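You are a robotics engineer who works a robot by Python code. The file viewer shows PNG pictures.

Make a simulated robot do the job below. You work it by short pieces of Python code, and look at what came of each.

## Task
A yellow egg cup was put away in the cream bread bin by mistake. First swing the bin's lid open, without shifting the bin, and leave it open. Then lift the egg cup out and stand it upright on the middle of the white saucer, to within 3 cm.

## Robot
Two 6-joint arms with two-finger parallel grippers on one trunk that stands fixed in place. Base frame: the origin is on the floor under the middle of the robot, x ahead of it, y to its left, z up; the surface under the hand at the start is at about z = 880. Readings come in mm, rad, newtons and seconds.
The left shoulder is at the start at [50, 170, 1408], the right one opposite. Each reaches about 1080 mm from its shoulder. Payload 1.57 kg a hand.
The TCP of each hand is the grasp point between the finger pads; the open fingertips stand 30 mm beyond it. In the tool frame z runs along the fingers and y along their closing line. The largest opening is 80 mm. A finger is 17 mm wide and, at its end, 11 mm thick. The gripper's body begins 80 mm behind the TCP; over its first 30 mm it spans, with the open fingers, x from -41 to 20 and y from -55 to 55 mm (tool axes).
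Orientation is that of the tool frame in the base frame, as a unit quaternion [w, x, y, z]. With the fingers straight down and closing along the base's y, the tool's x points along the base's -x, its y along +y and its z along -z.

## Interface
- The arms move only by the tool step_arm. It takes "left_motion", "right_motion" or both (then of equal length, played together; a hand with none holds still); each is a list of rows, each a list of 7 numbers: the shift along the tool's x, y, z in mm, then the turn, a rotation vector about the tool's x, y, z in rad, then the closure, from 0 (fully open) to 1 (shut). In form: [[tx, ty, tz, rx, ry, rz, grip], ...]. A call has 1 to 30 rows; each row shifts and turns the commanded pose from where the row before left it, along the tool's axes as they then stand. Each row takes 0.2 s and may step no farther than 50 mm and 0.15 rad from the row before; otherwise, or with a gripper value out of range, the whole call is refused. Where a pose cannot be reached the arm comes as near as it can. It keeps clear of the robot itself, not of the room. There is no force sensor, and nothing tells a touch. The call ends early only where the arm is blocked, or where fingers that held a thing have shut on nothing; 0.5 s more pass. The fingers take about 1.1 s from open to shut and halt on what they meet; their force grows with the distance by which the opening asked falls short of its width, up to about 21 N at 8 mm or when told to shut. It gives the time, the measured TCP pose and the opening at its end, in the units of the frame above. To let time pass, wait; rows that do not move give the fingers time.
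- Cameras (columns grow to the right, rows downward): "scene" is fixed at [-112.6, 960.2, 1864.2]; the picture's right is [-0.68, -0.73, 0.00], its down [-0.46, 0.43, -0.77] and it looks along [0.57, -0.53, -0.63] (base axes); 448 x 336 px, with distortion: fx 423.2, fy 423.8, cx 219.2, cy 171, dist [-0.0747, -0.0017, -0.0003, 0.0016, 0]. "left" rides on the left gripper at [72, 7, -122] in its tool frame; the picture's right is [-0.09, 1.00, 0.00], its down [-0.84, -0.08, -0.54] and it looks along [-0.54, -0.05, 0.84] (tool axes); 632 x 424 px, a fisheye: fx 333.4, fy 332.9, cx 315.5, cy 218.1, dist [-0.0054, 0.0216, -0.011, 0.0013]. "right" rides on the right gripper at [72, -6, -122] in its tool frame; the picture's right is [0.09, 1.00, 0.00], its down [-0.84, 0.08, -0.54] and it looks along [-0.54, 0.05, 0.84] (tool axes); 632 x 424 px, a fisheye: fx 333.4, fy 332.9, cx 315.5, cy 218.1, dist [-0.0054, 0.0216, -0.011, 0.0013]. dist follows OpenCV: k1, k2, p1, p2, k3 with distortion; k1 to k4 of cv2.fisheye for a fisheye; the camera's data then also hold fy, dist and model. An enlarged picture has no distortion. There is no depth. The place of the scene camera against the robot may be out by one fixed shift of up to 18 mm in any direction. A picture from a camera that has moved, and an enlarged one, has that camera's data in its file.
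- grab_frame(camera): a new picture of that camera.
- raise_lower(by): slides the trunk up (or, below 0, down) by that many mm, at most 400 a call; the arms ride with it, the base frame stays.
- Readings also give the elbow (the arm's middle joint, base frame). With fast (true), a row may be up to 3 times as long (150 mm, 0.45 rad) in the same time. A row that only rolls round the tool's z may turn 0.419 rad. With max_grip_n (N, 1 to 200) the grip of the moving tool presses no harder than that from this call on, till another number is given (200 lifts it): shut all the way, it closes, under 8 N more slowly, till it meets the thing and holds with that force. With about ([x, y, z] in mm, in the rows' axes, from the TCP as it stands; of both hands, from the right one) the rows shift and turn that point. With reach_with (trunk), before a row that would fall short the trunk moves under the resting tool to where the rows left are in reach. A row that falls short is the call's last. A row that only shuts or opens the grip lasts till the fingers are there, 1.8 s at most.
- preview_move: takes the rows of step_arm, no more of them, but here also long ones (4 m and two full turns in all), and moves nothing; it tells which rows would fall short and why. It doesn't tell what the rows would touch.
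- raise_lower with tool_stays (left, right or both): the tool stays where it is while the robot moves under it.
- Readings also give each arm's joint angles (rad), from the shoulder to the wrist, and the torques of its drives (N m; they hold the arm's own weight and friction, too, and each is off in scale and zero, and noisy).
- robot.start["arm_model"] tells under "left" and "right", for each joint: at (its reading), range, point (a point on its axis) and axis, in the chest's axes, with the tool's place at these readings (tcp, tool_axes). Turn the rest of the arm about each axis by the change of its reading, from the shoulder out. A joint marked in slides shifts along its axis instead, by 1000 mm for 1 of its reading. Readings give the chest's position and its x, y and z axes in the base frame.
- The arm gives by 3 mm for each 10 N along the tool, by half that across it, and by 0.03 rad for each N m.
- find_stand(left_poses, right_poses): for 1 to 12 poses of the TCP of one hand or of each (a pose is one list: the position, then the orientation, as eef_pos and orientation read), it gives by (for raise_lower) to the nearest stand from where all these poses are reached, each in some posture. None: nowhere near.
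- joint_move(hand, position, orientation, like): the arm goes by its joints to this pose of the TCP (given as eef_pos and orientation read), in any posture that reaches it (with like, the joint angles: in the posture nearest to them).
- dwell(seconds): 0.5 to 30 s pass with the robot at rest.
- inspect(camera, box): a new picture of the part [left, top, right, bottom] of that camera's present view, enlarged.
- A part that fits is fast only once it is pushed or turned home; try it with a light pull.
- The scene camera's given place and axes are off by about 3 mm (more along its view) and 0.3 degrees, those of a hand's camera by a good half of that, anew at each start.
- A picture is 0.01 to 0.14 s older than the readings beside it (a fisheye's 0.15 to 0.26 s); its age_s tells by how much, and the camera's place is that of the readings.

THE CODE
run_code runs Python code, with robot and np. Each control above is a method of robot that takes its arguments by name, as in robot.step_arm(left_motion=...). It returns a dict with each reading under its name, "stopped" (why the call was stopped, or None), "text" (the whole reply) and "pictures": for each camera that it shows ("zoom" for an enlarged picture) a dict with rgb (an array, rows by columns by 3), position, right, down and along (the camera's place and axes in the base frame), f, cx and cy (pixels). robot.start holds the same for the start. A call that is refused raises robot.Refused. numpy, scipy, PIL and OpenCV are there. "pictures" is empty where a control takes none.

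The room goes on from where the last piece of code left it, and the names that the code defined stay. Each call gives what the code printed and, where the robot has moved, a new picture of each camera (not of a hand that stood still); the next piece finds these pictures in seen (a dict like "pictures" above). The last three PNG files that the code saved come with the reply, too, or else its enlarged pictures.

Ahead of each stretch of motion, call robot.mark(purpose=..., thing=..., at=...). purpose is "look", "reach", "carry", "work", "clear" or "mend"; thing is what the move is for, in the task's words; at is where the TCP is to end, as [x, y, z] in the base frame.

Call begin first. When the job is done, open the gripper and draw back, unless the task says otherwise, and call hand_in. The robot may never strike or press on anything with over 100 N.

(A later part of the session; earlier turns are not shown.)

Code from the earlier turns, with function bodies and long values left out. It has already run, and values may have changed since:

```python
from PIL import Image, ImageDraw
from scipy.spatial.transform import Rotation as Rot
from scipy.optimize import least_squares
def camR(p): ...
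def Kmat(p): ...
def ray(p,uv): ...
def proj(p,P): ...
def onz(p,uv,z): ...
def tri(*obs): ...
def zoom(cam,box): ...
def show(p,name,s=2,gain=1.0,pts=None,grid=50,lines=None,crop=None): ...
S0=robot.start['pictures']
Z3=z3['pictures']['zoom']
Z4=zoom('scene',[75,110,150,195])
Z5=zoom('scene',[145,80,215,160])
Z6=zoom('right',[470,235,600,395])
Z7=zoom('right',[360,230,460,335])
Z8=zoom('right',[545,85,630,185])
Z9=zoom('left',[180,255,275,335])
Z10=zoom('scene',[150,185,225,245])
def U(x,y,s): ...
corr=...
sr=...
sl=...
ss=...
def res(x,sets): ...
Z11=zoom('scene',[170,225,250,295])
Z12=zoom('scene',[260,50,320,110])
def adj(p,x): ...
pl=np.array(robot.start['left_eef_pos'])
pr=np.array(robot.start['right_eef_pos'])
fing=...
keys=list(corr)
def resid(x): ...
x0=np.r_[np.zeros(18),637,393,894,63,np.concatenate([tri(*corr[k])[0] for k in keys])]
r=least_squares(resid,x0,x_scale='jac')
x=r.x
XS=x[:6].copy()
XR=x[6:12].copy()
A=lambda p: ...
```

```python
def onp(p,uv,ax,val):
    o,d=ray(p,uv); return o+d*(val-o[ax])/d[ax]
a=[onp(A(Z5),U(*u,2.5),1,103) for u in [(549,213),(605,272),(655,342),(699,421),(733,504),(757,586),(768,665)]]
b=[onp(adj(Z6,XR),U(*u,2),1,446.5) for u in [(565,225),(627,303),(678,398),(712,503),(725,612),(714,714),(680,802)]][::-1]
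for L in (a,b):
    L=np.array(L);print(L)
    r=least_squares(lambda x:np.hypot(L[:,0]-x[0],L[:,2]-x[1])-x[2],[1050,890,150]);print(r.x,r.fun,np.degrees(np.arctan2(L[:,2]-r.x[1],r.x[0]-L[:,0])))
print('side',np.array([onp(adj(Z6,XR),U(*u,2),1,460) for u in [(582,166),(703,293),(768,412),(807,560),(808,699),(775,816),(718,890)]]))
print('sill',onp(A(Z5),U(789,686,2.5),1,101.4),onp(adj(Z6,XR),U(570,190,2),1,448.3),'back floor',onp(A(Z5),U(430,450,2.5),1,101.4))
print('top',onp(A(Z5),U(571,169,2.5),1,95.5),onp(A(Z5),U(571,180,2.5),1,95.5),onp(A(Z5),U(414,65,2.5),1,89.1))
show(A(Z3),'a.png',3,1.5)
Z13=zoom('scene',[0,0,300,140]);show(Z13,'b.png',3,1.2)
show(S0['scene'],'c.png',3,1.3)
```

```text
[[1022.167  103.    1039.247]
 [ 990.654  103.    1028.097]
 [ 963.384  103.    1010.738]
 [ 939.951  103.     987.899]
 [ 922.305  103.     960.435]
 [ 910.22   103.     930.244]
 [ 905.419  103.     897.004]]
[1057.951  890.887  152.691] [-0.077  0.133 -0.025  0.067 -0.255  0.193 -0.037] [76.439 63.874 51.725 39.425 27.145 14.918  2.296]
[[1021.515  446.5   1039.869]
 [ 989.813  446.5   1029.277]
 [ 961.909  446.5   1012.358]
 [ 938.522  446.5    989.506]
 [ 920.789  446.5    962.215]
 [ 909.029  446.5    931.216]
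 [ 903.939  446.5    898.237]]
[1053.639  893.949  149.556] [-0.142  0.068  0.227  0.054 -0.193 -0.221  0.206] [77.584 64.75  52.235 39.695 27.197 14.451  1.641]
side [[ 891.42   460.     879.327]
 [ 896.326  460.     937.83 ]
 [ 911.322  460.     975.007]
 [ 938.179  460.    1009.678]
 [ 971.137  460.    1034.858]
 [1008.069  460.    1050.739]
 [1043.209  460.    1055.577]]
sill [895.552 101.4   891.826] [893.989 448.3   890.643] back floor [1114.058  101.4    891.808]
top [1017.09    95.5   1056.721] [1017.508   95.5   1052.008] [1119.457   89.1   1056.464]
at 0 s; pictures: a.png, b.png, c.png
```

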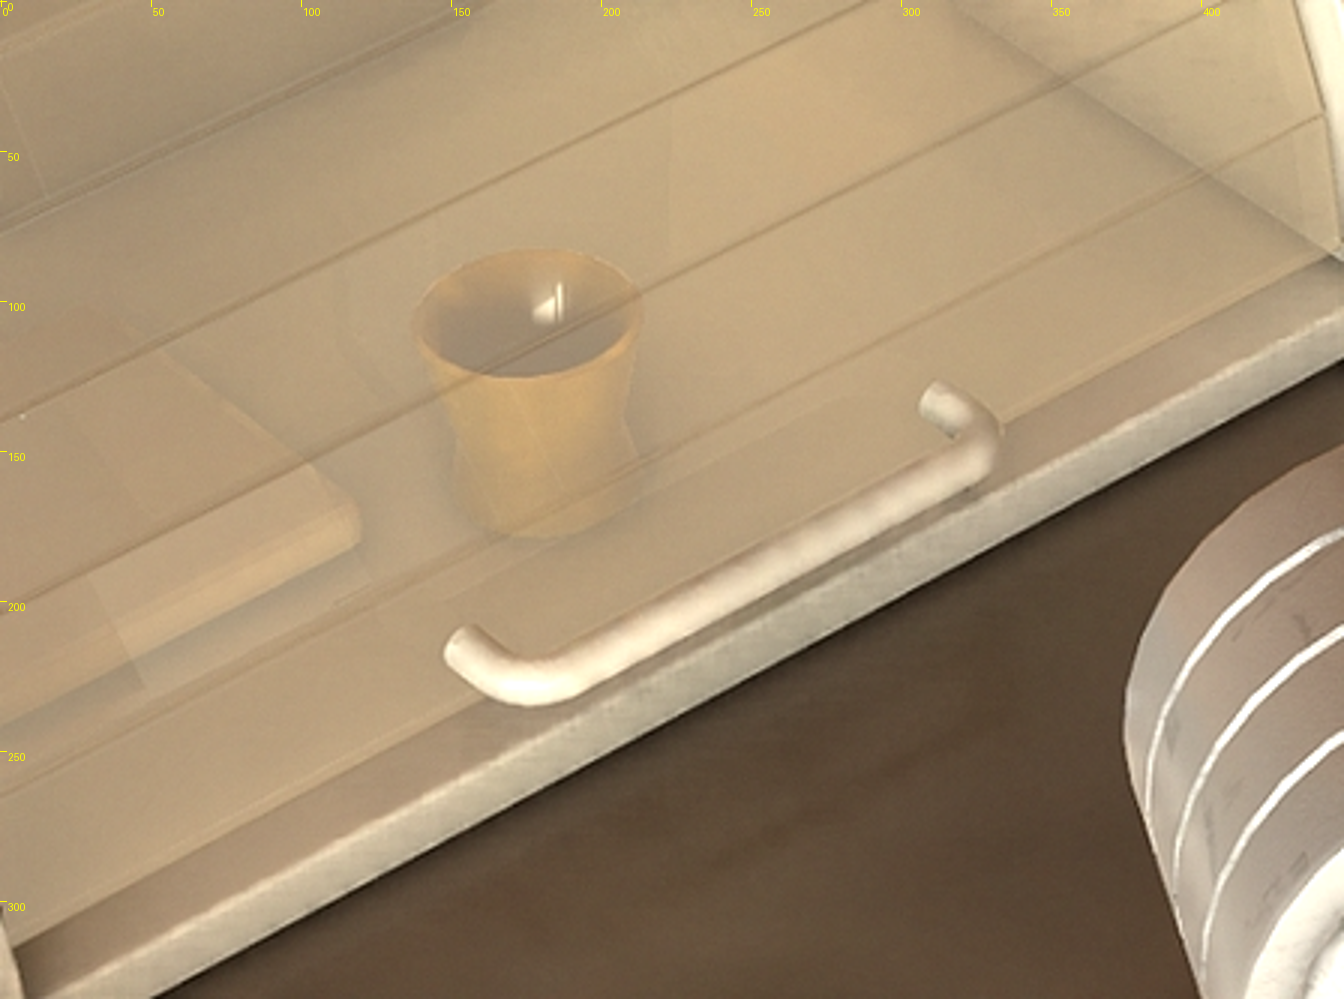

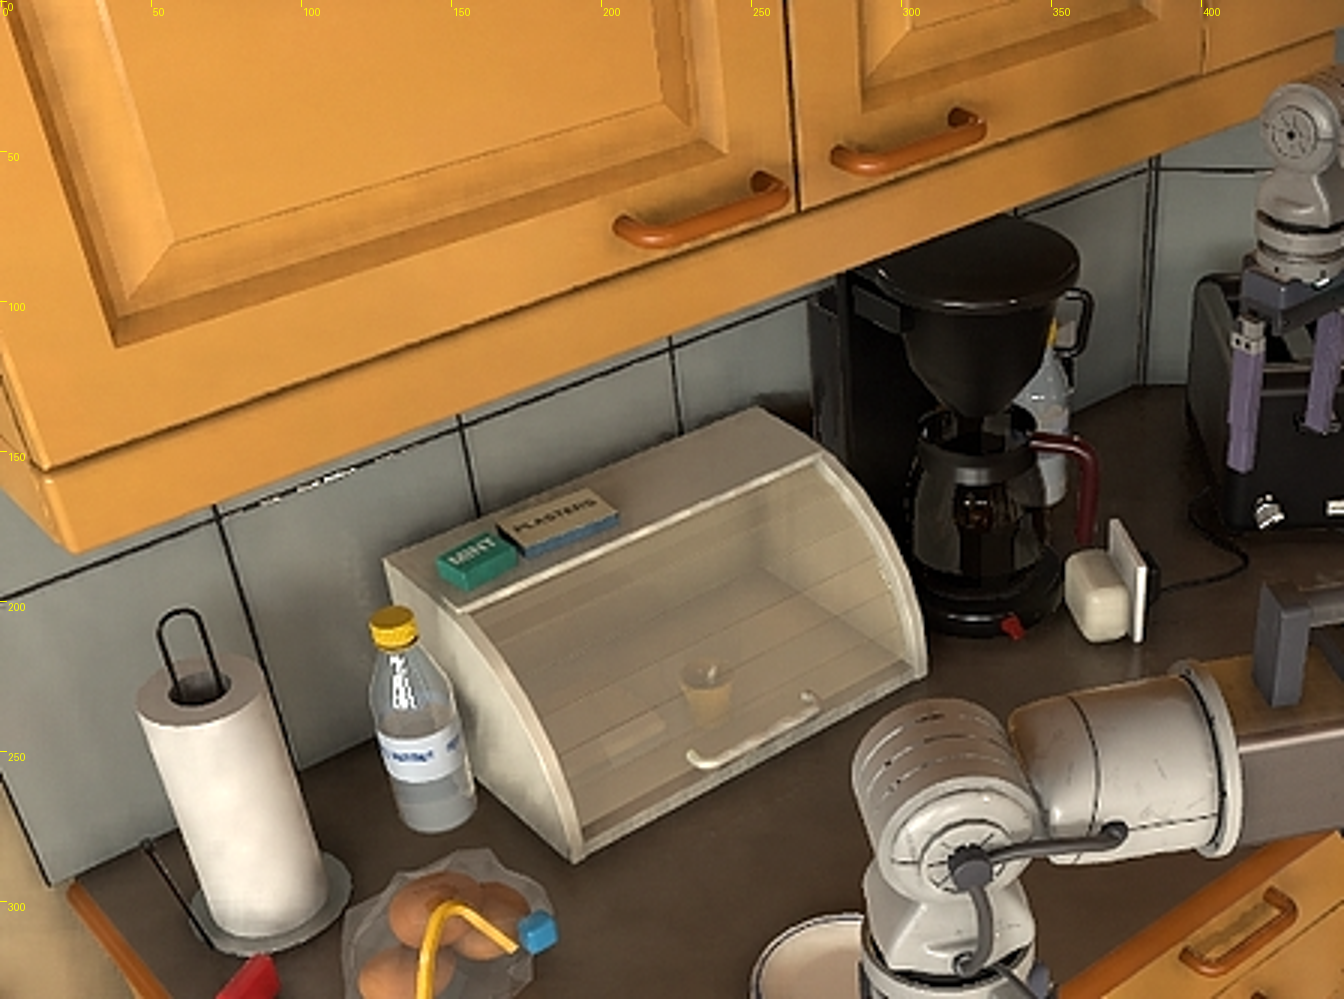

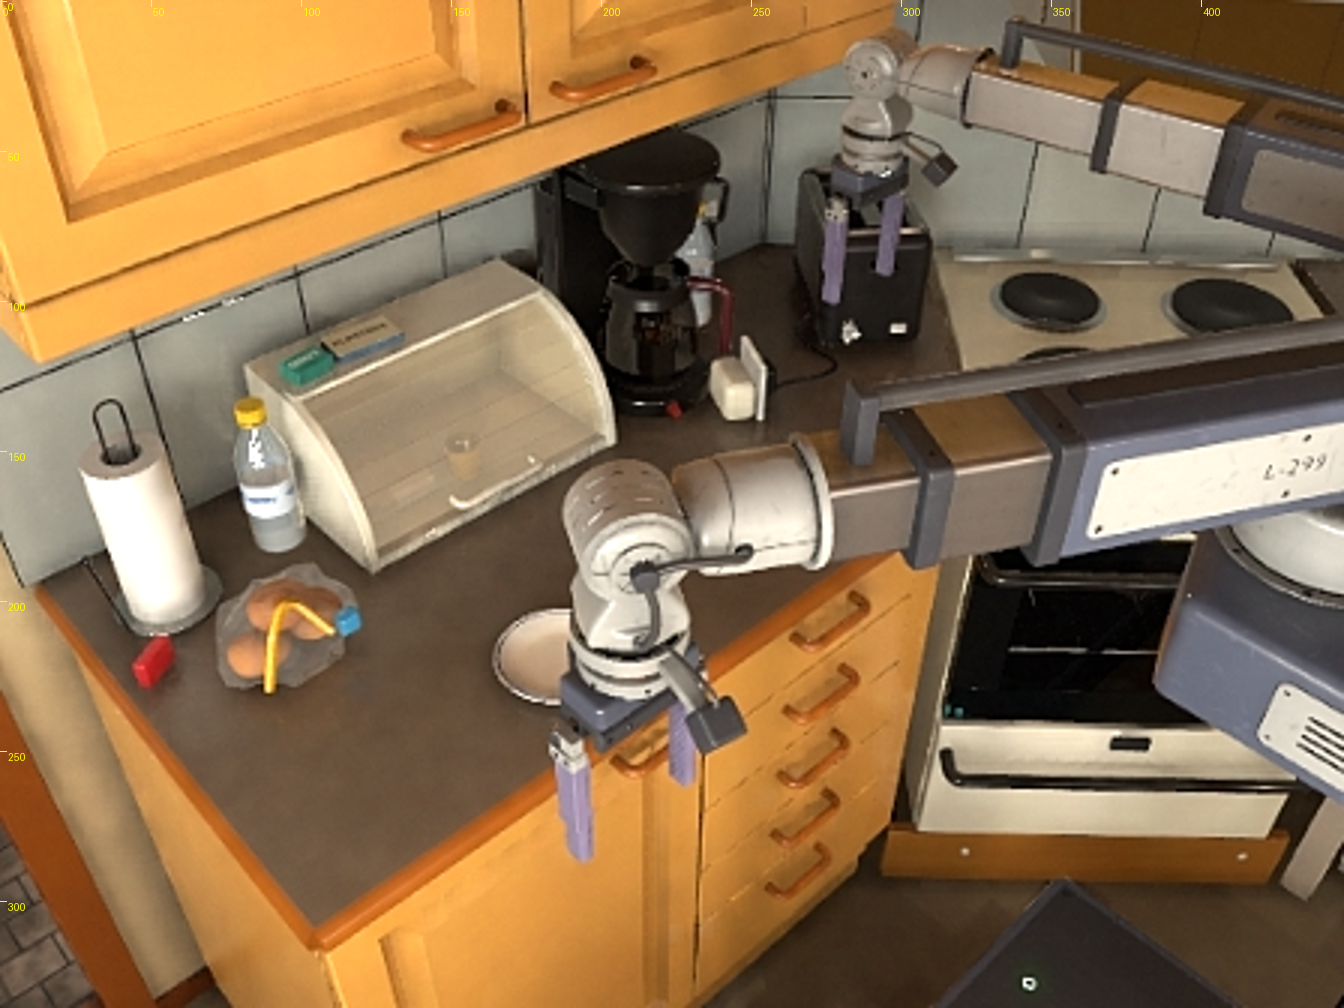

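```python
def avg(cam,box,n=6):
    L=[zoom(cam,box) for i in range(n)];p=dict(L[0]);p['rgb']=np.mean([l['rgb'] for l in L],0);return p
def enh(p,lo,hi):
    q=dict(p);q['rgb']=np.clip((p['rgb'].astype(float)-lo)/(hi-lo)*255,0,255);return q
Z14=avg('scene',[75,100,148,155]);Z15=avg('scene',[140,80,213,135]);Z16=avg('right',[515,320,590,395])
show(enh(Z14,60,190),'a.png',3);show(enh(Z15,60,170),'b.png',3);show(enh(Z16,40,150),'c.png',2)
print('wall',onz(A(Z4),U(62,586,2.5),879.5),onz(A(Z4),U(230,512,2.5),879.5))
```

```text
wall [1146.484  564.704  879.5  ] [1144.444  496.639  879.5  ]
at 0 s; pictures: a.png, b.png, c.png
```

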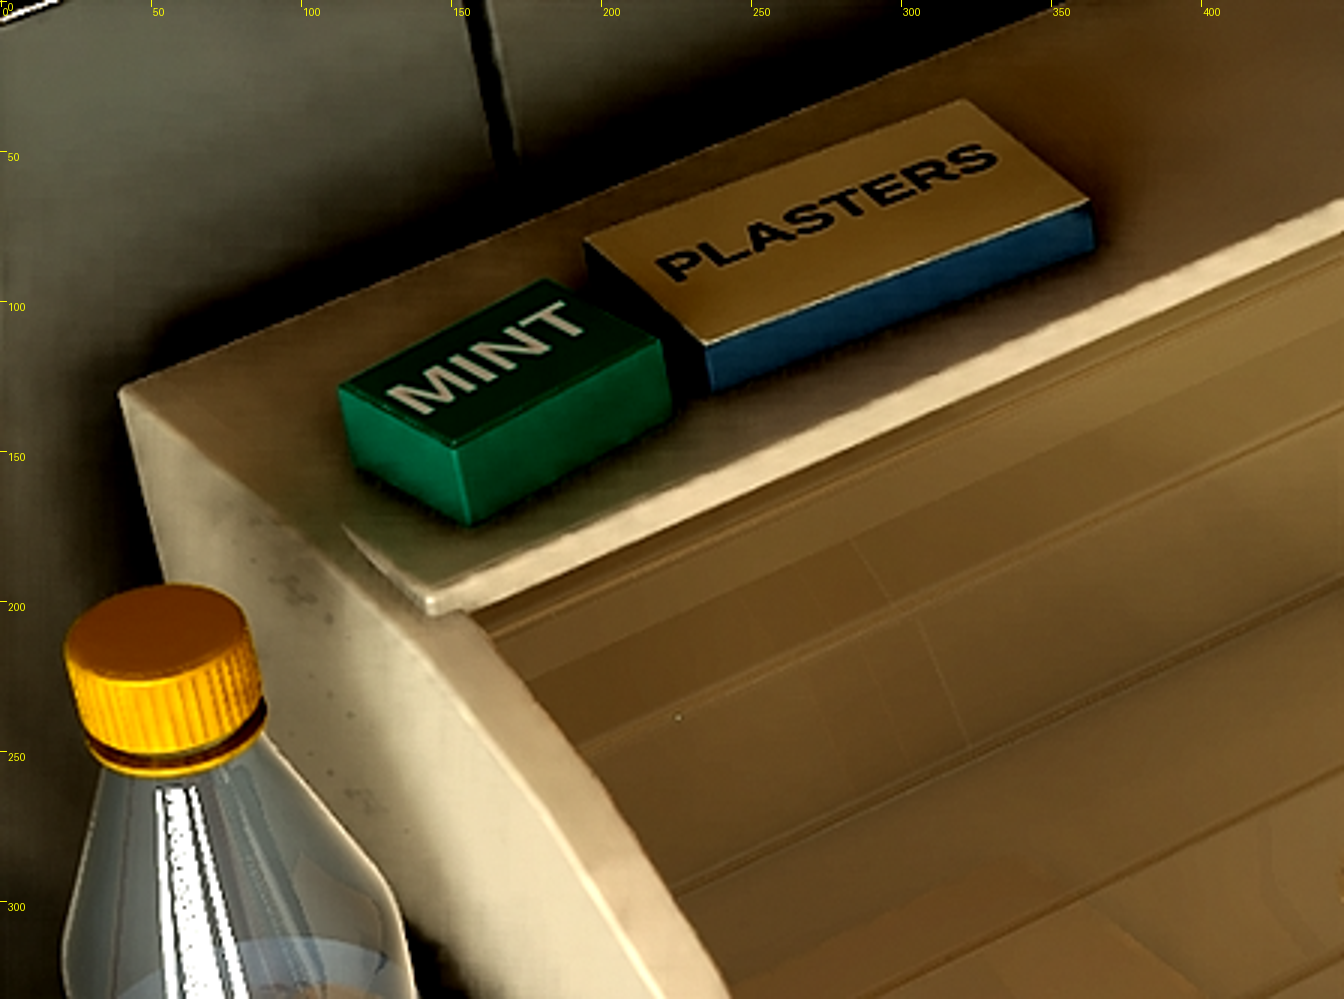

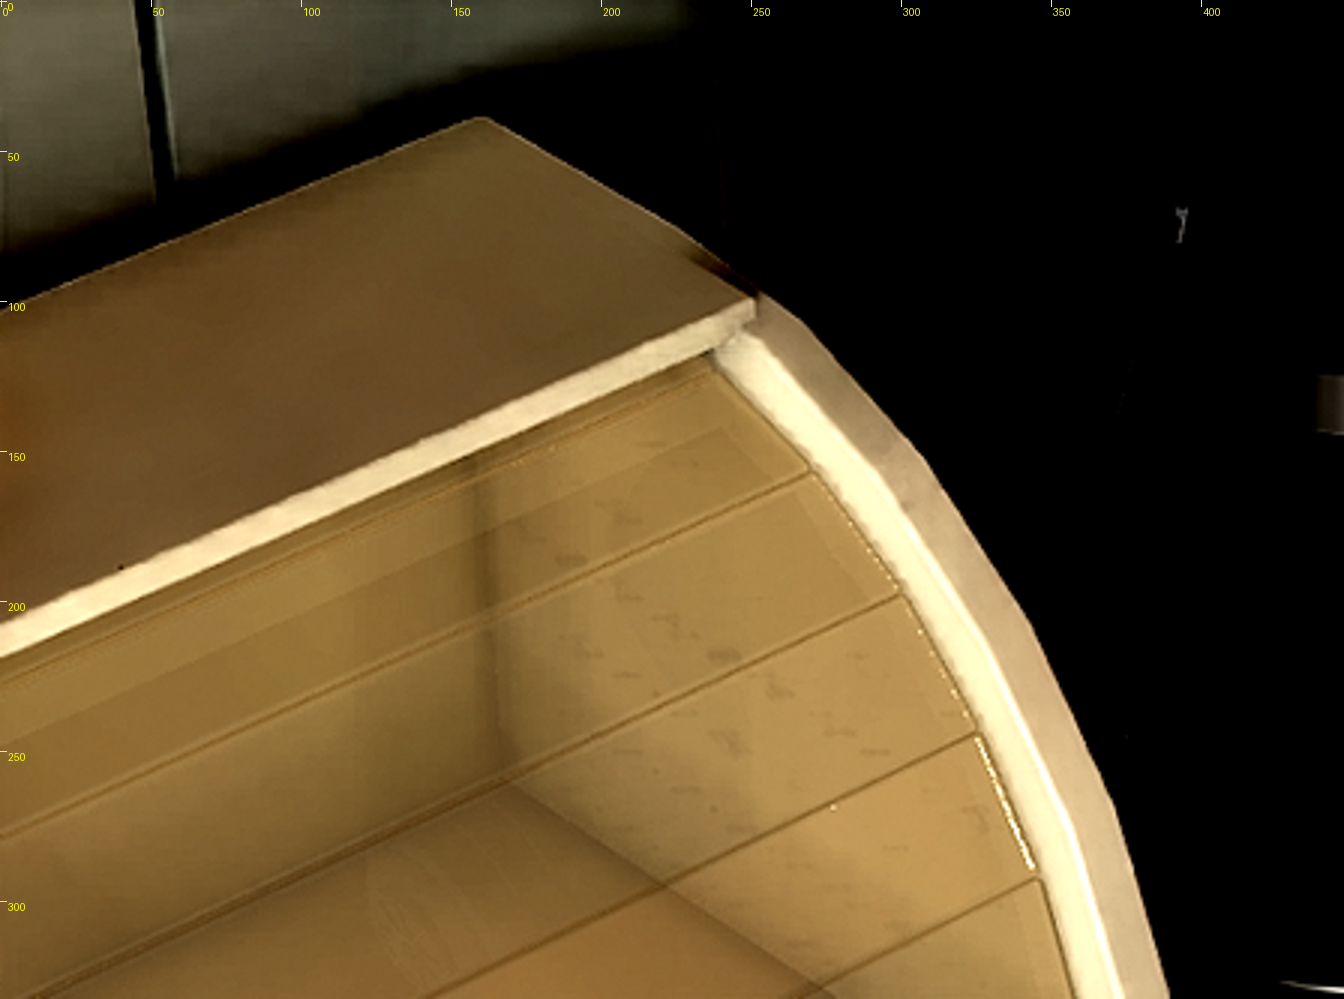

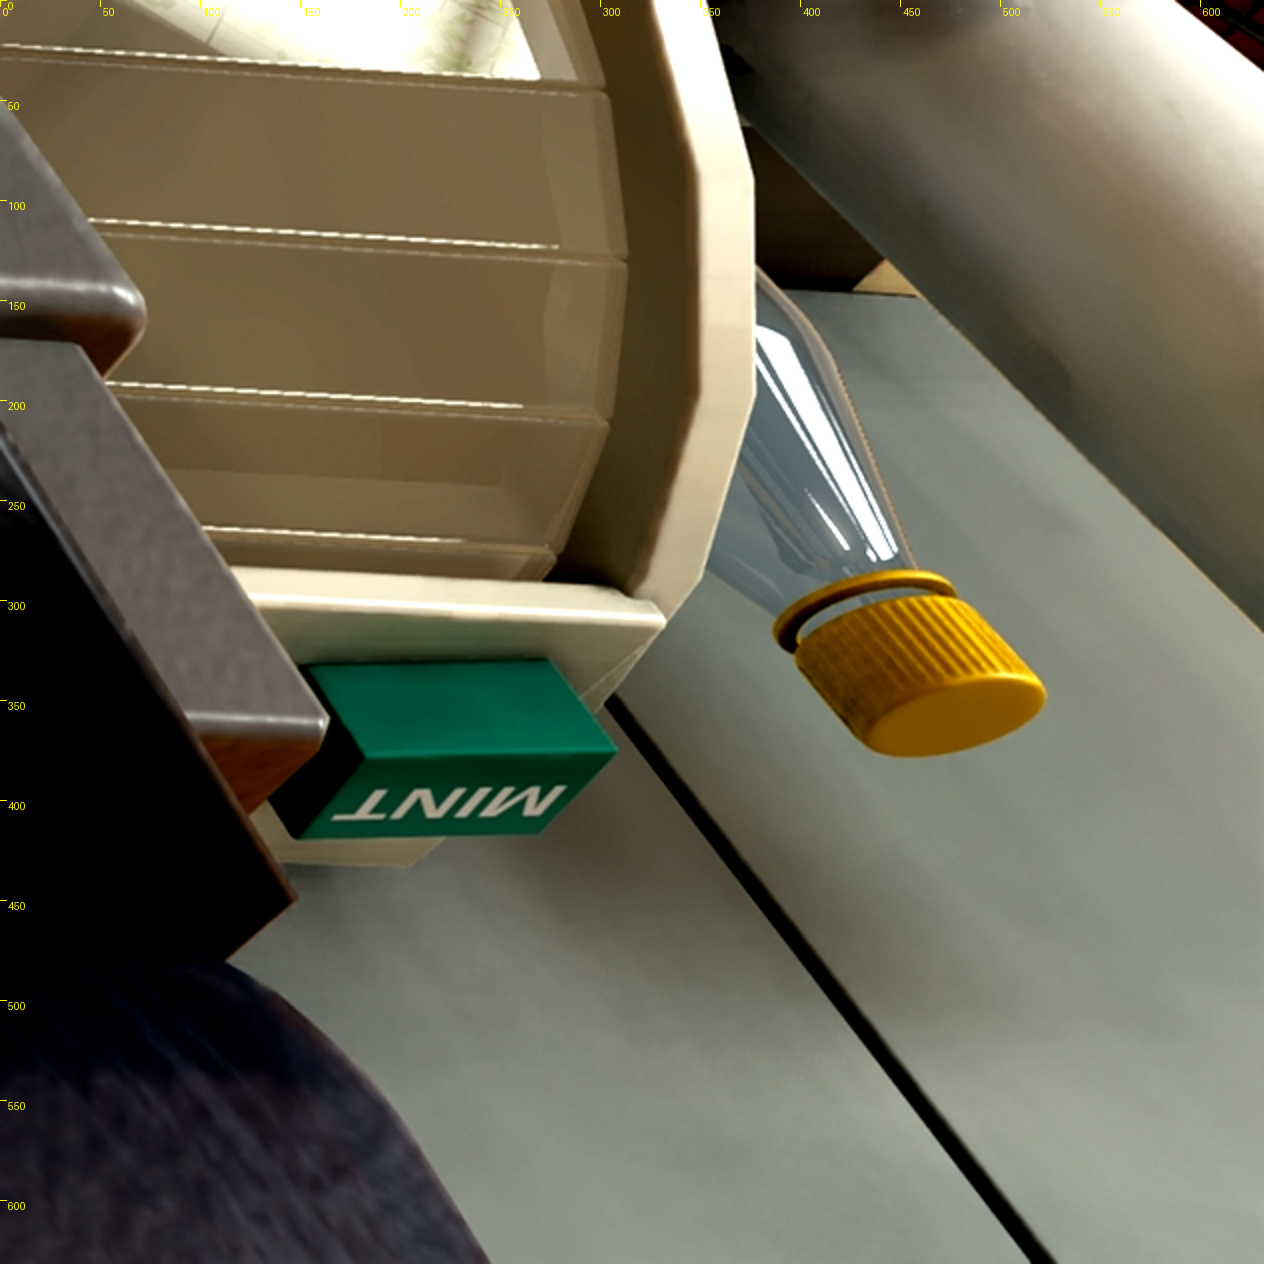

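```python
Z3a=A(Z3);Z6a=adj(Z6,XR)
# bar: a line along y
def barres(x):
    r=[]
    for p,us in ((Z3a,[U(620,652,3),U(780,561,3),U(940,472,3)]),(Z6a,[U(60,172,2),U(170,179,2),U(280,186,2)])):
        for u in us:
            o,d=ray(p,u);n=np.cross(d,[0,1,0]);n/=np.linalg.norm(n);r.append(n@(np.array([x[0],0,x[1]])-o))
    return r
r=least_squares(barres,[885,917]);print('bar',r.x,r.fun)
print('feet',onp(Z3a,U(458,643,3),0,905),onp(Z3a,U(931,396,3),0,905))
for z in (930,935,940,945):
    rim=[U(*u,3) for u in [(413,320),(440,275),(530,248),(610,265),(643,310),(615,355),(520,380),(445,362)]]
    r=least_squares(lambda x:res(np.r_[x[:2],z,x[2]],[(Z3a,rim)]),[980,270,22]);print(z,r.x)
base=[U(*u,3) for u in [(455,480),(480,520),(540,537),(600,522),(636,475)]]
r=least_squares(lambda x:res(np.r_[x[:2],891.5,x[2]],[(Z3a,base)]),[980,270,22]);print('base',r.x)
print('slab',[onz(Z3a,U(*u,3),891.5) for u in [(358,545),(0,728)]])
Sa=A(S0['scene'])
for n,u in dict(c1=(318,940),c2=(700,680),c3=(880,555),stoveBL=(935,262),sock=(735,420),toast=(830,345),coff=(660,415),bag=(345,650),towel=(165,620)).items(): print(n,onz(Sa,U(*u,3),879.5))
print([onz(S0['right'],u,879.5) for u in [(320,2),(450,20),(630,88),(200,2),(100,110),(30,230)]])
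print([onz(S0['left'],u,879.5) for u in [(5,250),(410,228)]])
for dz in (20,50,100,300):
    print(dz,robot.preview_move(left_motion=[[0,0,dz,0,0,0,0]])['text'])
```

```text
bar [887.234 909.593] [ 1.07  -0.105 -0.951 -0.369 -0.006  0.361]
feet [905.    335.019 914.191] [905.    215.02  914.498]
930 [967.071 270.558  23.421]
935 [961.2   274.257  23.294]
940 [955.329 277.957  23.167]
945 [949.458 281.656  23.04 ]
base [961.536 274.497  18.848]
slab [array([970.315, 316.178, 891.5  ]), array([969.9  , 403.718, 891.5  ])]
c1 [525.07  757.644 879.5  ]
c2 [520.8   299.508 879.5  ]
c3 [519.452   7.996 879.5  ]
stoveBL [ 913.599 -611.531  879.5  ]
sock [824.062 -61.984 879.5  ]
toast [ 862.189 -296.785  879.5  ]
coff [900.036   3.194 879.5  ]
bag [809.947 549.128 879.5  ]
towel [985.72  673.157 879.5  ]
[array([537.809, -59.972, 879.5  ]), array([532.46 , 105.143, 879.5  ]), array([530.163, 477.291, 879.5  ]), array([ 541.092, -208.956,  879.5  ]), array([ 685.018, -373.296,  879.5  ]), array([ 931.852, -635.984,  879.5  ])]
[array([ 507.432, -167.86 ,  879.5  ]), array([518.259, 736.365, 879.5  ])]
20 left hand would fall short: row 1 (row 1: the arm can't take that pose from this posture; short by 20.0 mm and 0.0 rad; no clear posture reaches the last pose from here; with reach_with the robot looks for a place from which the rows are in reach)
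50 left hand would fall short: row 1 (row 1: the arm can't take that pose from this posture; short by 49.0 mm and 0.0 rad; the last pose is in reach with the trunk moved by -50.0 mm; with reach_with the robot looks for a place from which the rows are in reach)
100 left hand would fall short: row 1 (row 1: the arm can't take that pose from this posture; short by 99.0 mm and 0.0 rad; the last pose is in reach with the trunk moved by -100.0 mm; with reach_with the robot looks for a place from which the rows are in reach)
300 left hand would fall short: row 1 (row 1: the arm can't take that pose from this posture; short by 299.0 mm and 0.0 rad; the last pose is in reach with the trunk moved by -300.0 mm; with reach_with the robot looks for a place from which the rows are in reach)
at 0 s; pictures: scene
```

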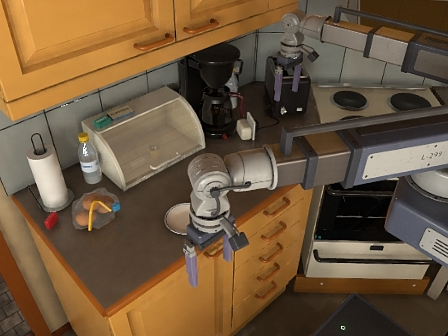

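```python
for dz in (5,20,50):
    print(dz,robot.preview_move(left_motion=[[0,0,dz,0,0,0,0]],right_motion=[[0,0,dz,0,0,0,0]])['text'])
for dz in (1,3,6,10):
    print(dz,robot.preview_move(left_motion=[[0,0,dz,0,0,0,0]])['text'])
def Rtool(pitch,yaw=0,roll=0):
    # pitch: below horizontal, yaw about z; roll 0 = as at the start (camera below/behind)
    z=np.array([np.cos(pitch)*np.cos(yaw),np.cos(pitch)*np.sin(yaw),-np.sin(pitch)]);y=np.array([-np.sin(yaw),np.cos(yaw),0]);x=np.cross(y,z)
    return np.c_[x,y,z]@Rot.from_rotvec([0,0,roll]).as_matrix()
def quat(R): q=Rot.from_matrix(R).as_quat();return [q[3],*q[:3]]
def Rq(q): return Rot.from_quat([*q[1:],q[0]]).as_matrix()
d2r=np.radians
for roll in (0,90,-90,180):
    print(roll,robot.find_stand(left_poses=[[870,275,930,*quat(Rtool(d2r(40),0,d2r(roll)))]])['text'])
print(robot.find_stand(left_poses=[[870,275,930,*quat(Rtool(d2r(40),0,d2r(90)))],[870,275,950,*quat(Rtool(d2r(40),0,d2r(90)))]])['text'])
Z17=zoom('scene',[170,100,448,336]);show(Z17,'a.png',3,1.3)
Z18=zoom('scene',[260,0,448,140]);show(Z18,'b.png',3,1.3)
show(S0['left'],'c.png',2,1.3)
```

```text
5 left hand would fall short: row 1 (row 1: the arm can't take that pose from this posture; short by 5.0 mm and 0.0 rad; no clear posture reaches the last pose from here; with reach_with the robot looks for a place from which the rows are in reach)
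right hand would fall short: row 1 (row 1: the arm can't take that pose from this posture; short by 5.0 mm and 0.0 rad; no clear posture reaches the last pose from here; with reach_with the robot looks for a place from which the rows are in reach)
20 left hand would fall short: row 1 (row 1: the arm can't take that pose from this posture; short by 20.0 mm and 0.0 rad; no clear posture reaches the last pose from here; with reach_with the robot looks for a place from which the rows are in reach)
right hand would fall short: row 1 (row 1: the arm can't take that pose from this posture; short by 20.0 mm and 0.0 rad; no clear posture reaches the last pose from here; with reach_with the robot looks for a place from which the rows are in reach)
50 left hand would fall short: row 1 (row 1: the arm can't take that pose from this posture; short by 49.0 mm and 0.0 rad; the last pose is in reach with the trunk moved by -50.0 mm; with reach_with the robot looks for a place from which the rows are in reach)
right hand would fall short: row 1 (row 1: the arm can't take that pose from this posture; short by 49.0 mm and 0.0 rad; the last pose is in reach with the trunk moved by -50.0 mm; with reach_with the robot looks for a place from which the rows are in reach)
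1 every row is in reach
3 every row is in reach
6 left hand would fall short: row 1 (row 1: the arm can't take that pose from this posture; short by 6.0 mm and 0.0 rad; no clear posture reaches the last pose from here; with reach_with the robot looks for a place from which the rows are in reach)
10 left hand would fall short: row 1 (row 1: the arm can't take that pose from this posture; short by 10.0 mm and 0.0 rad; no clear posture reaches the last pose from here; with reach_with the robot looks for a place from which the rows are in reach)
0 by: None
90 by: None
-90 by: None
180 by: None
by: None
at 0 s; pictures: scene, a.png, b.png, c.png
```

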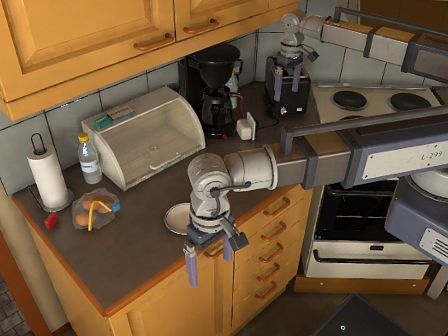

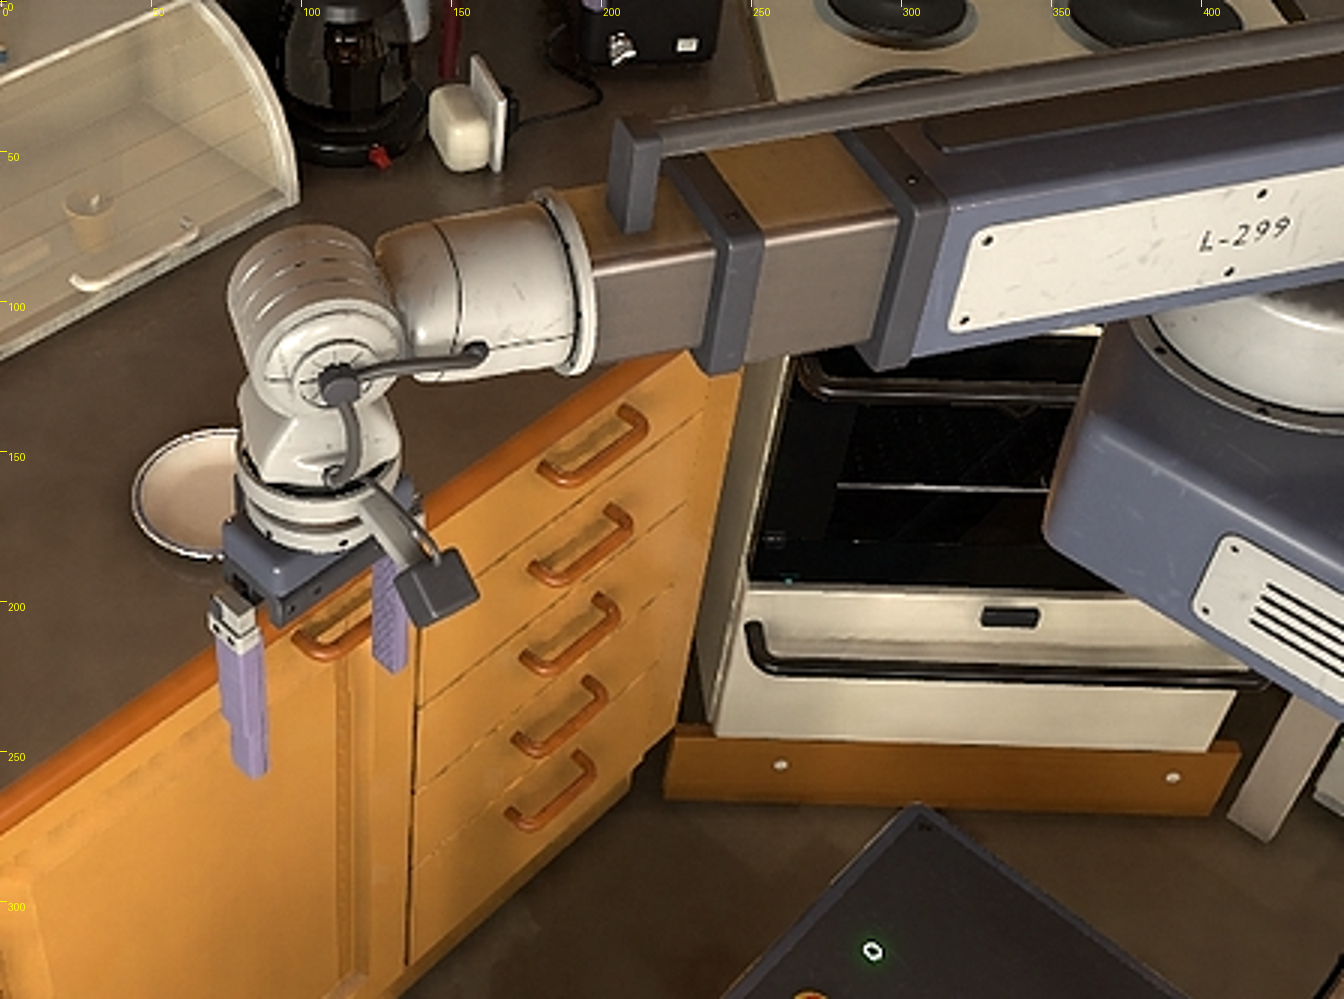

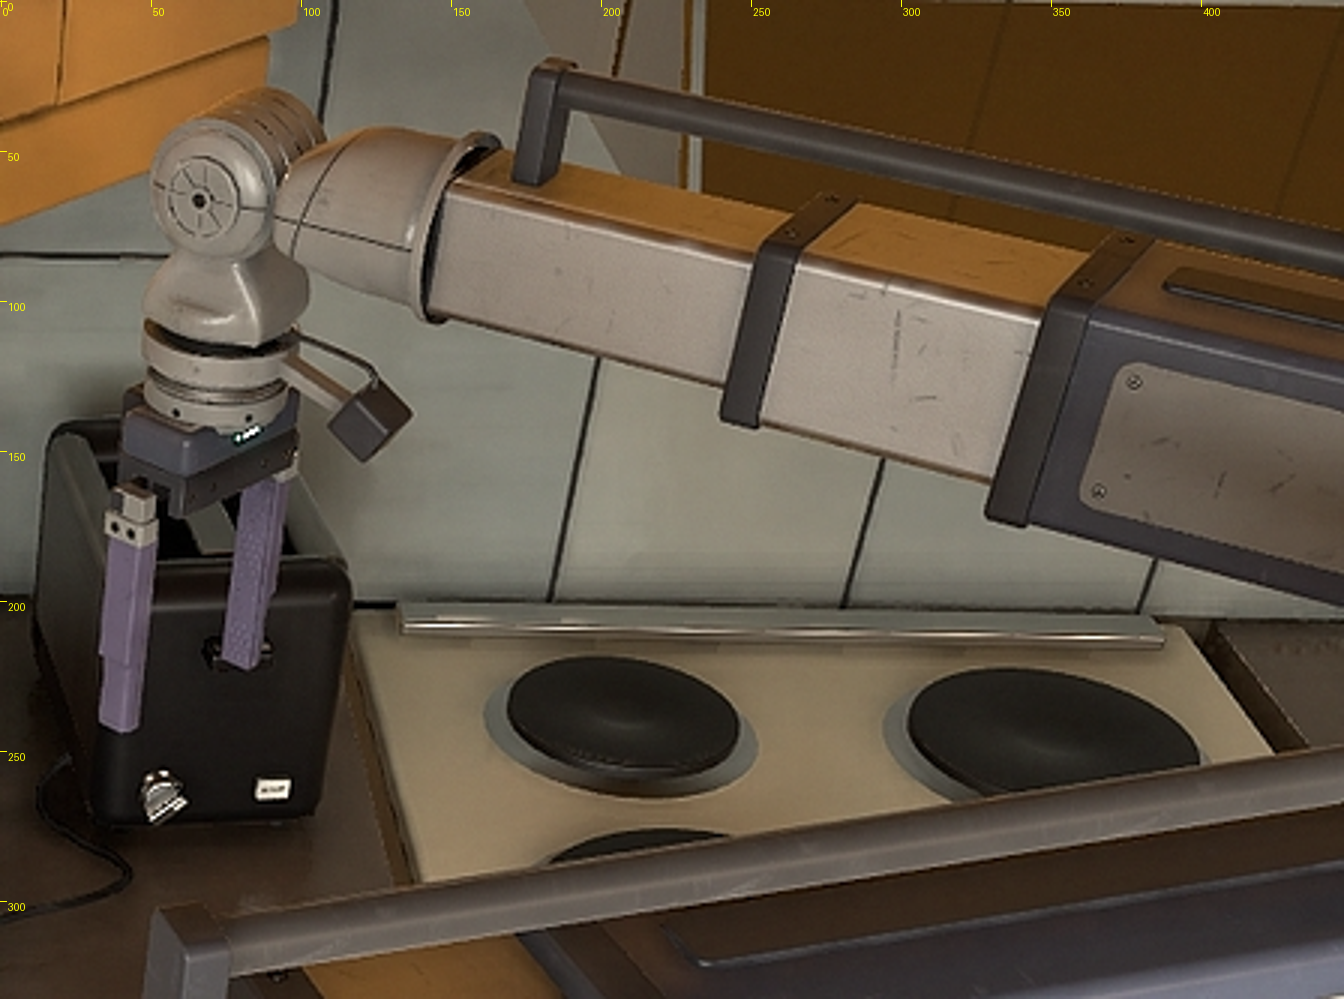

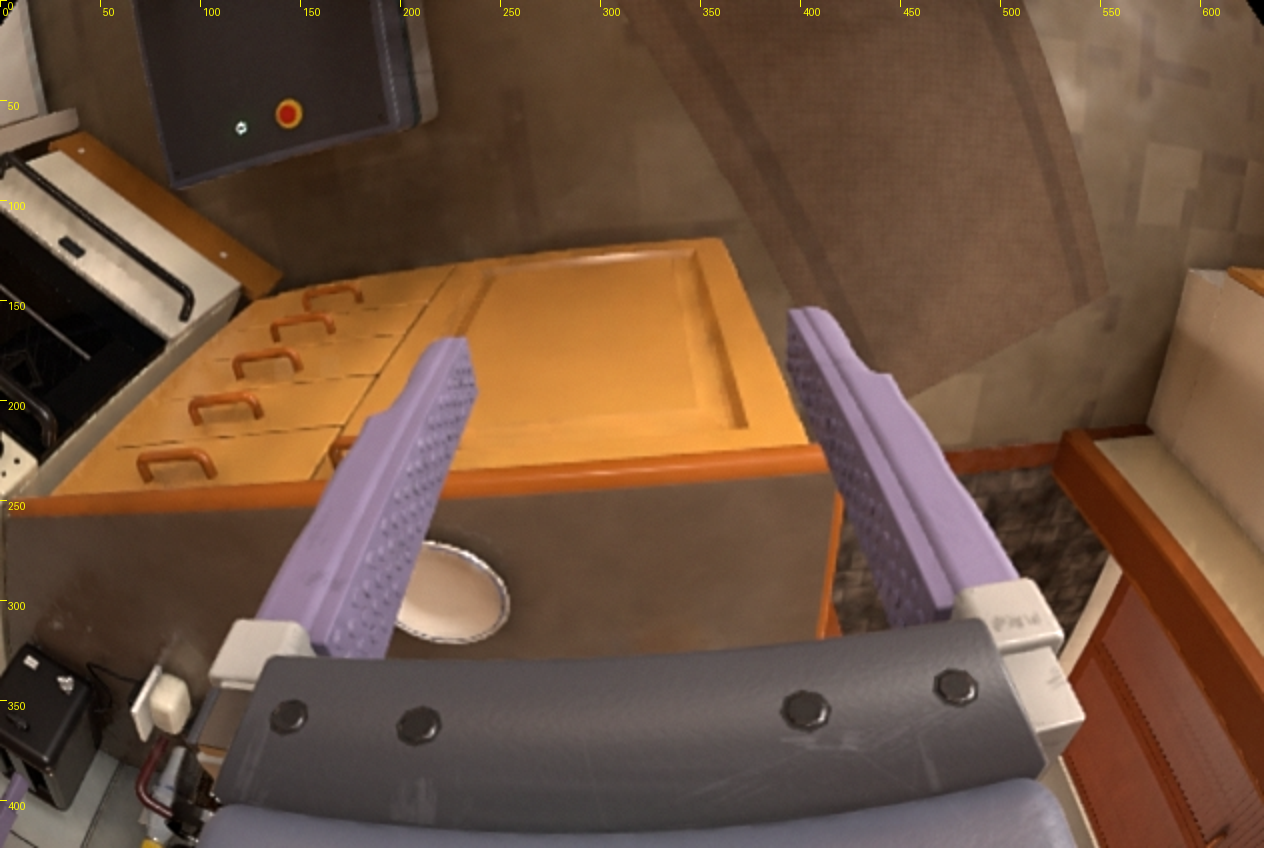

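```python
AM=robot.start['arm_model']
def fk(h,q,chest):
    m=AM[h];R=np.eye(3);t=np.zeros(3)
    for i in range(7):
        dq=q[i]-m['at'][i];ax=np.array(m['axis'][i],float);p=np.array(m['point'][i],float)
        if not ax.any(): continue
        ax/=np.linalg.norm(ax)
        if m['slides'][i]: Ri=np.eye(3);ti=ax*dq*1000
        else: Ri=Rot.from_rotvec(ax*dq).as_matrix();ti=p-Ri@p
        t=R@ti+t;R=R@Ri
    P=R@np.array(m['tcp'])+t;Rt=R@np.array(m['tool_axes']).T
    C=np.array(chest['chest axes']).T
    return C@P+np.array(chest['chest position']),Rot.from_matrix(C@Rt).as_matrix()
st=robot.start
for h in ('left','right'): print(fk(h,st[h+'_joint angles'],st)[0],st[h+'_eef_pos'])
Z13a=A(Z13)
print('tile end',onp(Z13a,U(50,885,3),0,1145),onp(Z13a,U(3,778,3),0,1145))
for y in (735,757,775): print('cupboard',onp(Z13a,U(75,552,3),1,y),onp(Z13a,U(45,470,3),1,y))
def camat(h,P,R):
    p0=S0[h];R0=Rq(robot.start[h+'_orientation']);P0=np.array(robot.start[h+'_eef_pos']);D=R@R0.T;q=dict(p0)
    q['position']=P+D@(p0['position']-P0)
    for k in ('right','down','along'): q[k]=D@p0[k]
    return q
HX,HZ=1056.5,891.5
def arc(r,y,a0=0,a1=90): return np.array([[HX-r*np.cos(a),y,HZ+r*np.sin(a)] for a in d2r(np.linspace(a0,a1,15))])
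low={'chest axes':st['chest axes'],'chest position':[0,1.5,1099]}
ims=[]
for i,q in enumerate(([-0.188,0,0.01,0.01,0,-d2r(30),0.188],[-0.188,0,0.02,0.02,0,-d2r(20),-1.57],[-0.188,0,0.02,0.02,0,-d2r(20),1.57],[0,0,0.04,0.04,0,-d2r(30),0.0])):
    P,R=fk('right',q,low);c=camat('right',P,R);print(P,c['position'])
    show(c,'t.png',1,1.3,lines=[arc(165,89),arc(165,460),arc(178,275,8,74)],pts=[[961,274,935],[637,393,885]]);ims.append(np.array(Image.open('t.png')))
Image.fromarray(np.vstack([np.hstack(ims[:2]),np.hstack(ims[2:])])).save('t.png')
```

```text
[ 281.247  603.57  1187.89 ] [281.5, 604.6, 1187.5]
[ 639.295  -57.44  1187.882] [641.3, -56.0, 1187.8]
tile end [1145.     772.615  881.321] [1145.     772.586  988.804]
cupboard [ 858.658  735.    1302.669] [ 857.95   735.    1354.537]
cupboard [ 760.249  757.    1358.163] [ 759.612  757.    1404.793]
cupboard [ 679.732  775.    1403.567] [ 679.153  775.    1445.911]
[649.795 -55.454 989.661] [511.518 -74.399 988.904]
[ 685.379  -48.692 1024.437] [ 589.479 -138.658 1071.226]
[ 685.368  -48.662 1024.421] [ 559.071   -0.967 1059.839]
[ 720.556 -169.587  989.659] [ 581.118 -175.629  988.807]
at 0 s; pictures: t.png
```

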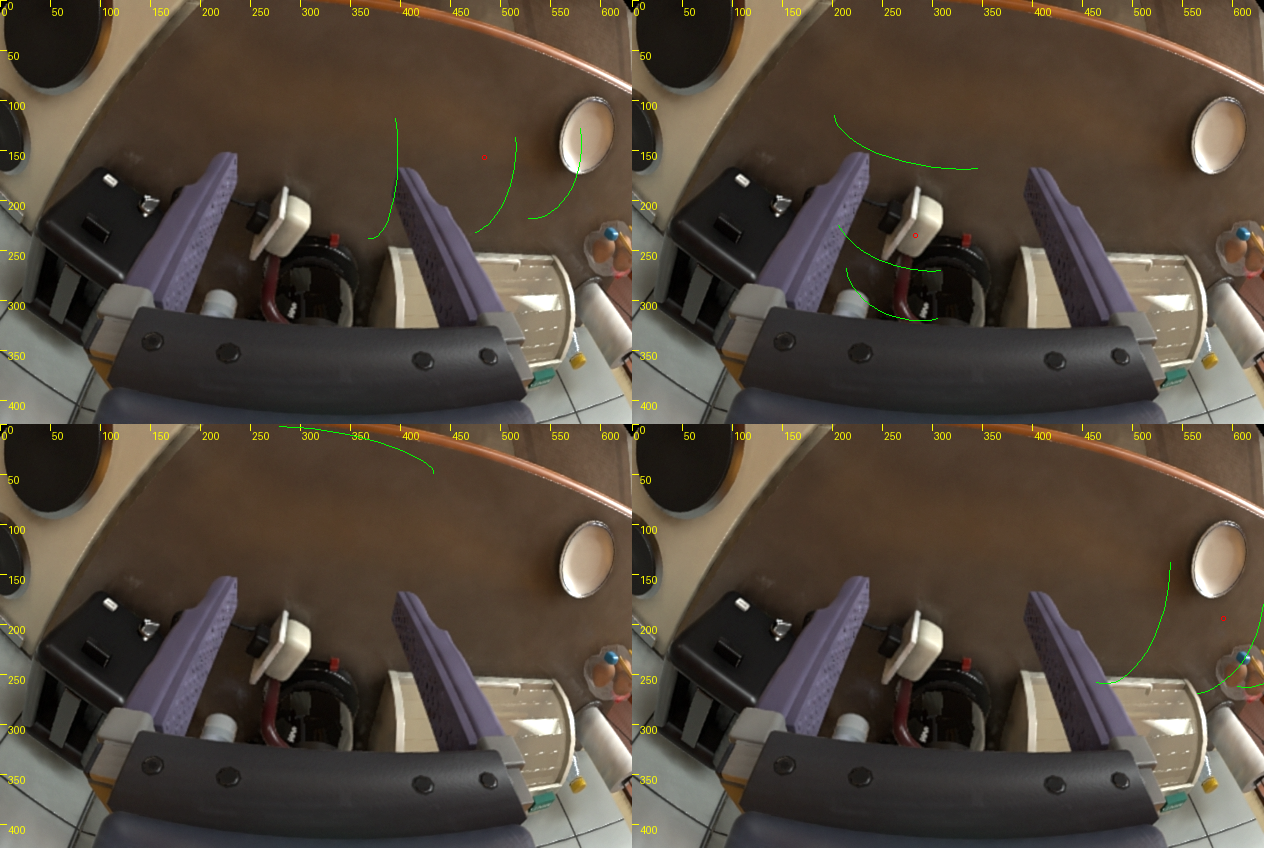

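```python
def rows_from(P,R,poses,grips):
    out=[]
    for (P2,R2),g in zip(poses,grips):
        out.append([*(R.T@(P2-P)),*Rot.from_matrix(R.T@R2).as_rotvec(),float(g)]);P,R=P2,R2
    return [[float(v) for v in r] for r in out]
def ease(n): s=np.arange(1,n+1)/n;return s*s*(3-2*s)
def chk(rows): a=np.array(rows);print(len(a),'max',np.linalg.norm(a[:,:3],axis=1).max(),np.linalg.norm(a[:,3:6],axis=1).max())
def jpath(h,q0,q1,n,st):
    q0=np.array(q0);q1=np.array(q1);return [fk(h,q0+(q1-q0)*s,st) for s in np.r_[0,ease(n)]]
qL=[d2r(7.2),0,0.065,0.065,0,-d2r(35),-1.57];qR=[-0.1885,0,0.01,0.01,0,-d2r(30),0.1887]
r=least_squares(lambda x:fk('left',qL[:6]+[x[0]],st)[1][1,1],[-1.57]);qL[6]=r.x[0];print(qL)
n=20
pL=jpath('left',AM['left']['at'],qL,n,st);pR=jpath('right',AM['right']['at'],qR,n,st)
rl=rows_from(*pL[0],pL[1:],0.725*np.minimum(1,np.arange(1,n+1)/14));rr=rows_from(*pR[0],pR[1:],np.zeros(n));chk(rl);chk(rr)
print(pL[-1],pR[-1]);print(np.array([p[0] for p in pR])[::2])
print(robot.preview_move(left_motion=rl,right_motion=rr)['text'])
```

```text
[np.float64(0.12566370614359174), 0, 0.065, 0.065, 0, np.float64(-0.6108652381980153), np.float64(-1.6431019924122088)]
20 max 47.971329714135294 0.13203144765233712
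20 max 10.794686663710669 0.0782782916259378
(array([ 754.539,  259.478, 1281.74 ]), array([[-0.084,  0.577,  0.813],
       [ 0.995, -0.   ,  0.103],
       [ 0.059,  0.817, -0.574]])) (array([ 649.638,  -55.154, 1297.861]), array([[-0.518, -0.092,  0.851],
       [ 0.092,  0.982,  0.162],
       [-0.851,  0.162, -0.5  ]]))
[[ 641.178  -56.775 1187.882]
 [ 642.51   -56.521 1187.976]
 [ 646.082  -55.84  1189.183]
 [ 651.044  -54.893 1193.48 ]
 [ 656.142  -53.92  1202.651]
 [ 659.881  -53.205 1217.343]
 [ 661.029  -52.985 1236.604]
 [ 659.233  -53.326 1257.936]
 [ 655.367  -54.062 1277.805]
 [ 651.393  -54.82  1292.323]
 [ 649.638  -55.154 1297.861]]
every row is in reach
at 0 s; pictures: scene
```

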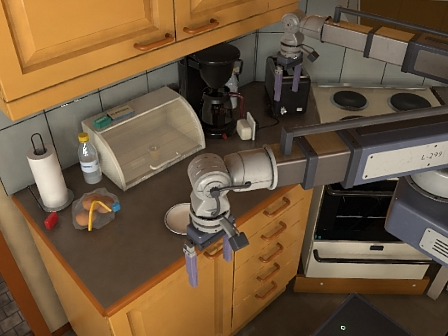

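```python
robot.mark(purpose='reach',thing="bread bin's lid",at=[866,273,934])
st=robot.step_arm(left_motion=rl,right_motion=rr);print(st['text'])
if st['stopped'] is None and st['right_eef_pos'][2]>1280 and st['left_eef_pos'][2]>1270:
    st=robot.raise_lower(by=-308);print(st['text'])
```

```text
t: 4.8
left_eef_pos: [756.1, 258.7, 1281.4]
left_orientation: [0.291, 0.61, 0.644, 0.358]
left_width: 21.7
left_joint angles: [0.124, 0.0, 0.073, 0.058, -0.009, -0.613, -1.634]
left_joint torques: [0.4, -0.07, -0.12, -0.04, 0.01, 0.72, -0.03]
left_elbow: [476.8, 222.8, 1406.0]
right_eef_pos: [650.0, -55.5, 1298.1]
right_orientation: [0.493, 0.0, 0.865, 0.092]
right_width: 80.0
right_joint angles: [-0.19, 0.0, 0.002, 0.017, -0.007, -0.522, 0.195]
right_joint torques: [-0.09, -0.15, -0.12, 0.24, 0.01, 0.75, -0.01]
right_elbow: [365.0, -111.2, 1408.1]
left joints allow a turn about the tool's z of: [1.222, -4.538]
right joints allow a turn about the tool's z of: [2.793, -3.142]
trunk travel left (down, up): [-913.0, 57.0]
chest position: [-0.3, -0.2, 1407.6]
chest axes: [[1.0, 0.0, -0.0003], [0.0, 1.0, -0.0002], [0.0003, 0.0002, 1.0]]
t: 8.8
left_eef_pos: [755.0, 259.4, 974.1]
left_orientation: [0.292, 0.609, 0.645, 0.358]
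left_width: 21.7
left_joint angles: [0.126, 0.0, 0.073, 0.058, -0.003, -0.609, -1.637]
left_joint torques: [0.17, -0.08, -0.19, -0.19, -0.03, 0.66, -0.01]
left_elbow: [476.6, 224.1, 1102.4]
right_eef_pos: [650.5, -55.3, 990.7]
right_orientation: [0.493, 0.0, 0.865, 0.092]
right_width: 80.0
right_joint angles: [-0.19, 0.0, 0.002, 0.017, -0.009, -0.522, 0.197]
right_joint torques: [0.44, -0.18, 0.36, -0.2, 0.0, 0.71, -0.01]
right_elbow: [363.0, -109.8, 1101.9]
trunk travel left (down, up): [-605.0, 365.0]
chest position: [-0.2, -0.1, 1099.0]
chest axes: [[1.0, 0.0, -0.0002], [0.0, 1.0, -0.0002], [0.0002, 0.0002, 1.0]]
at 9 s; pictures: scene, right, left
```

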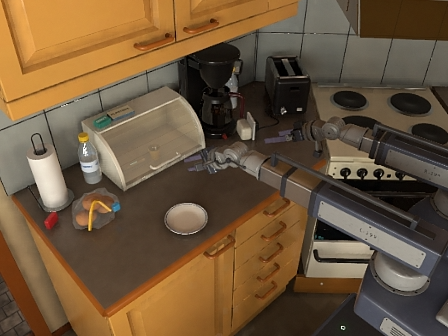

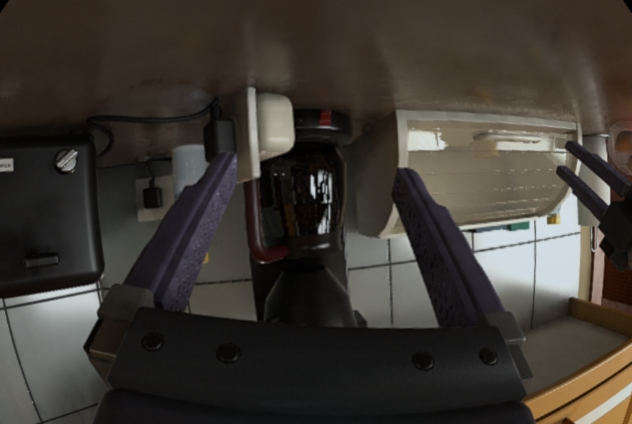

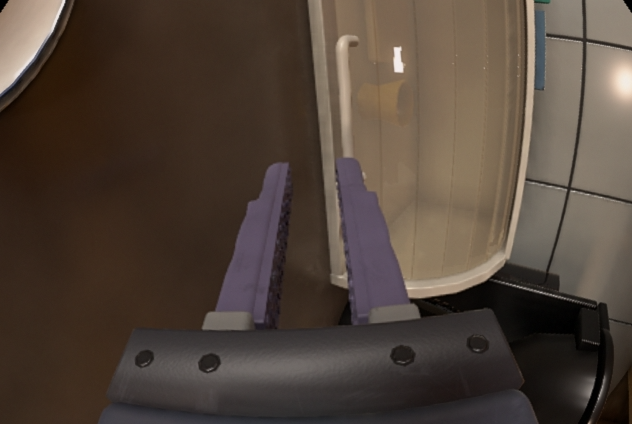

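```python
S1=dict(seen)
Y1=avg('left',[295,15,425,185],3);Y2=avg('right',[455,105,555,185],3);Y3=avg('left',[320,150,540,310],3)
show(Y1,'a.png',2,1.3);show(Y2,'b.png',2,1.5);show(Y3,'c.png',2,1.5,pts=[[HX,101.4,HZ],[HX,101.4,1043],[891.5,89.1,879.5]])
```

```text
at 9 s; pictures: a.png, b.png, c.png
```

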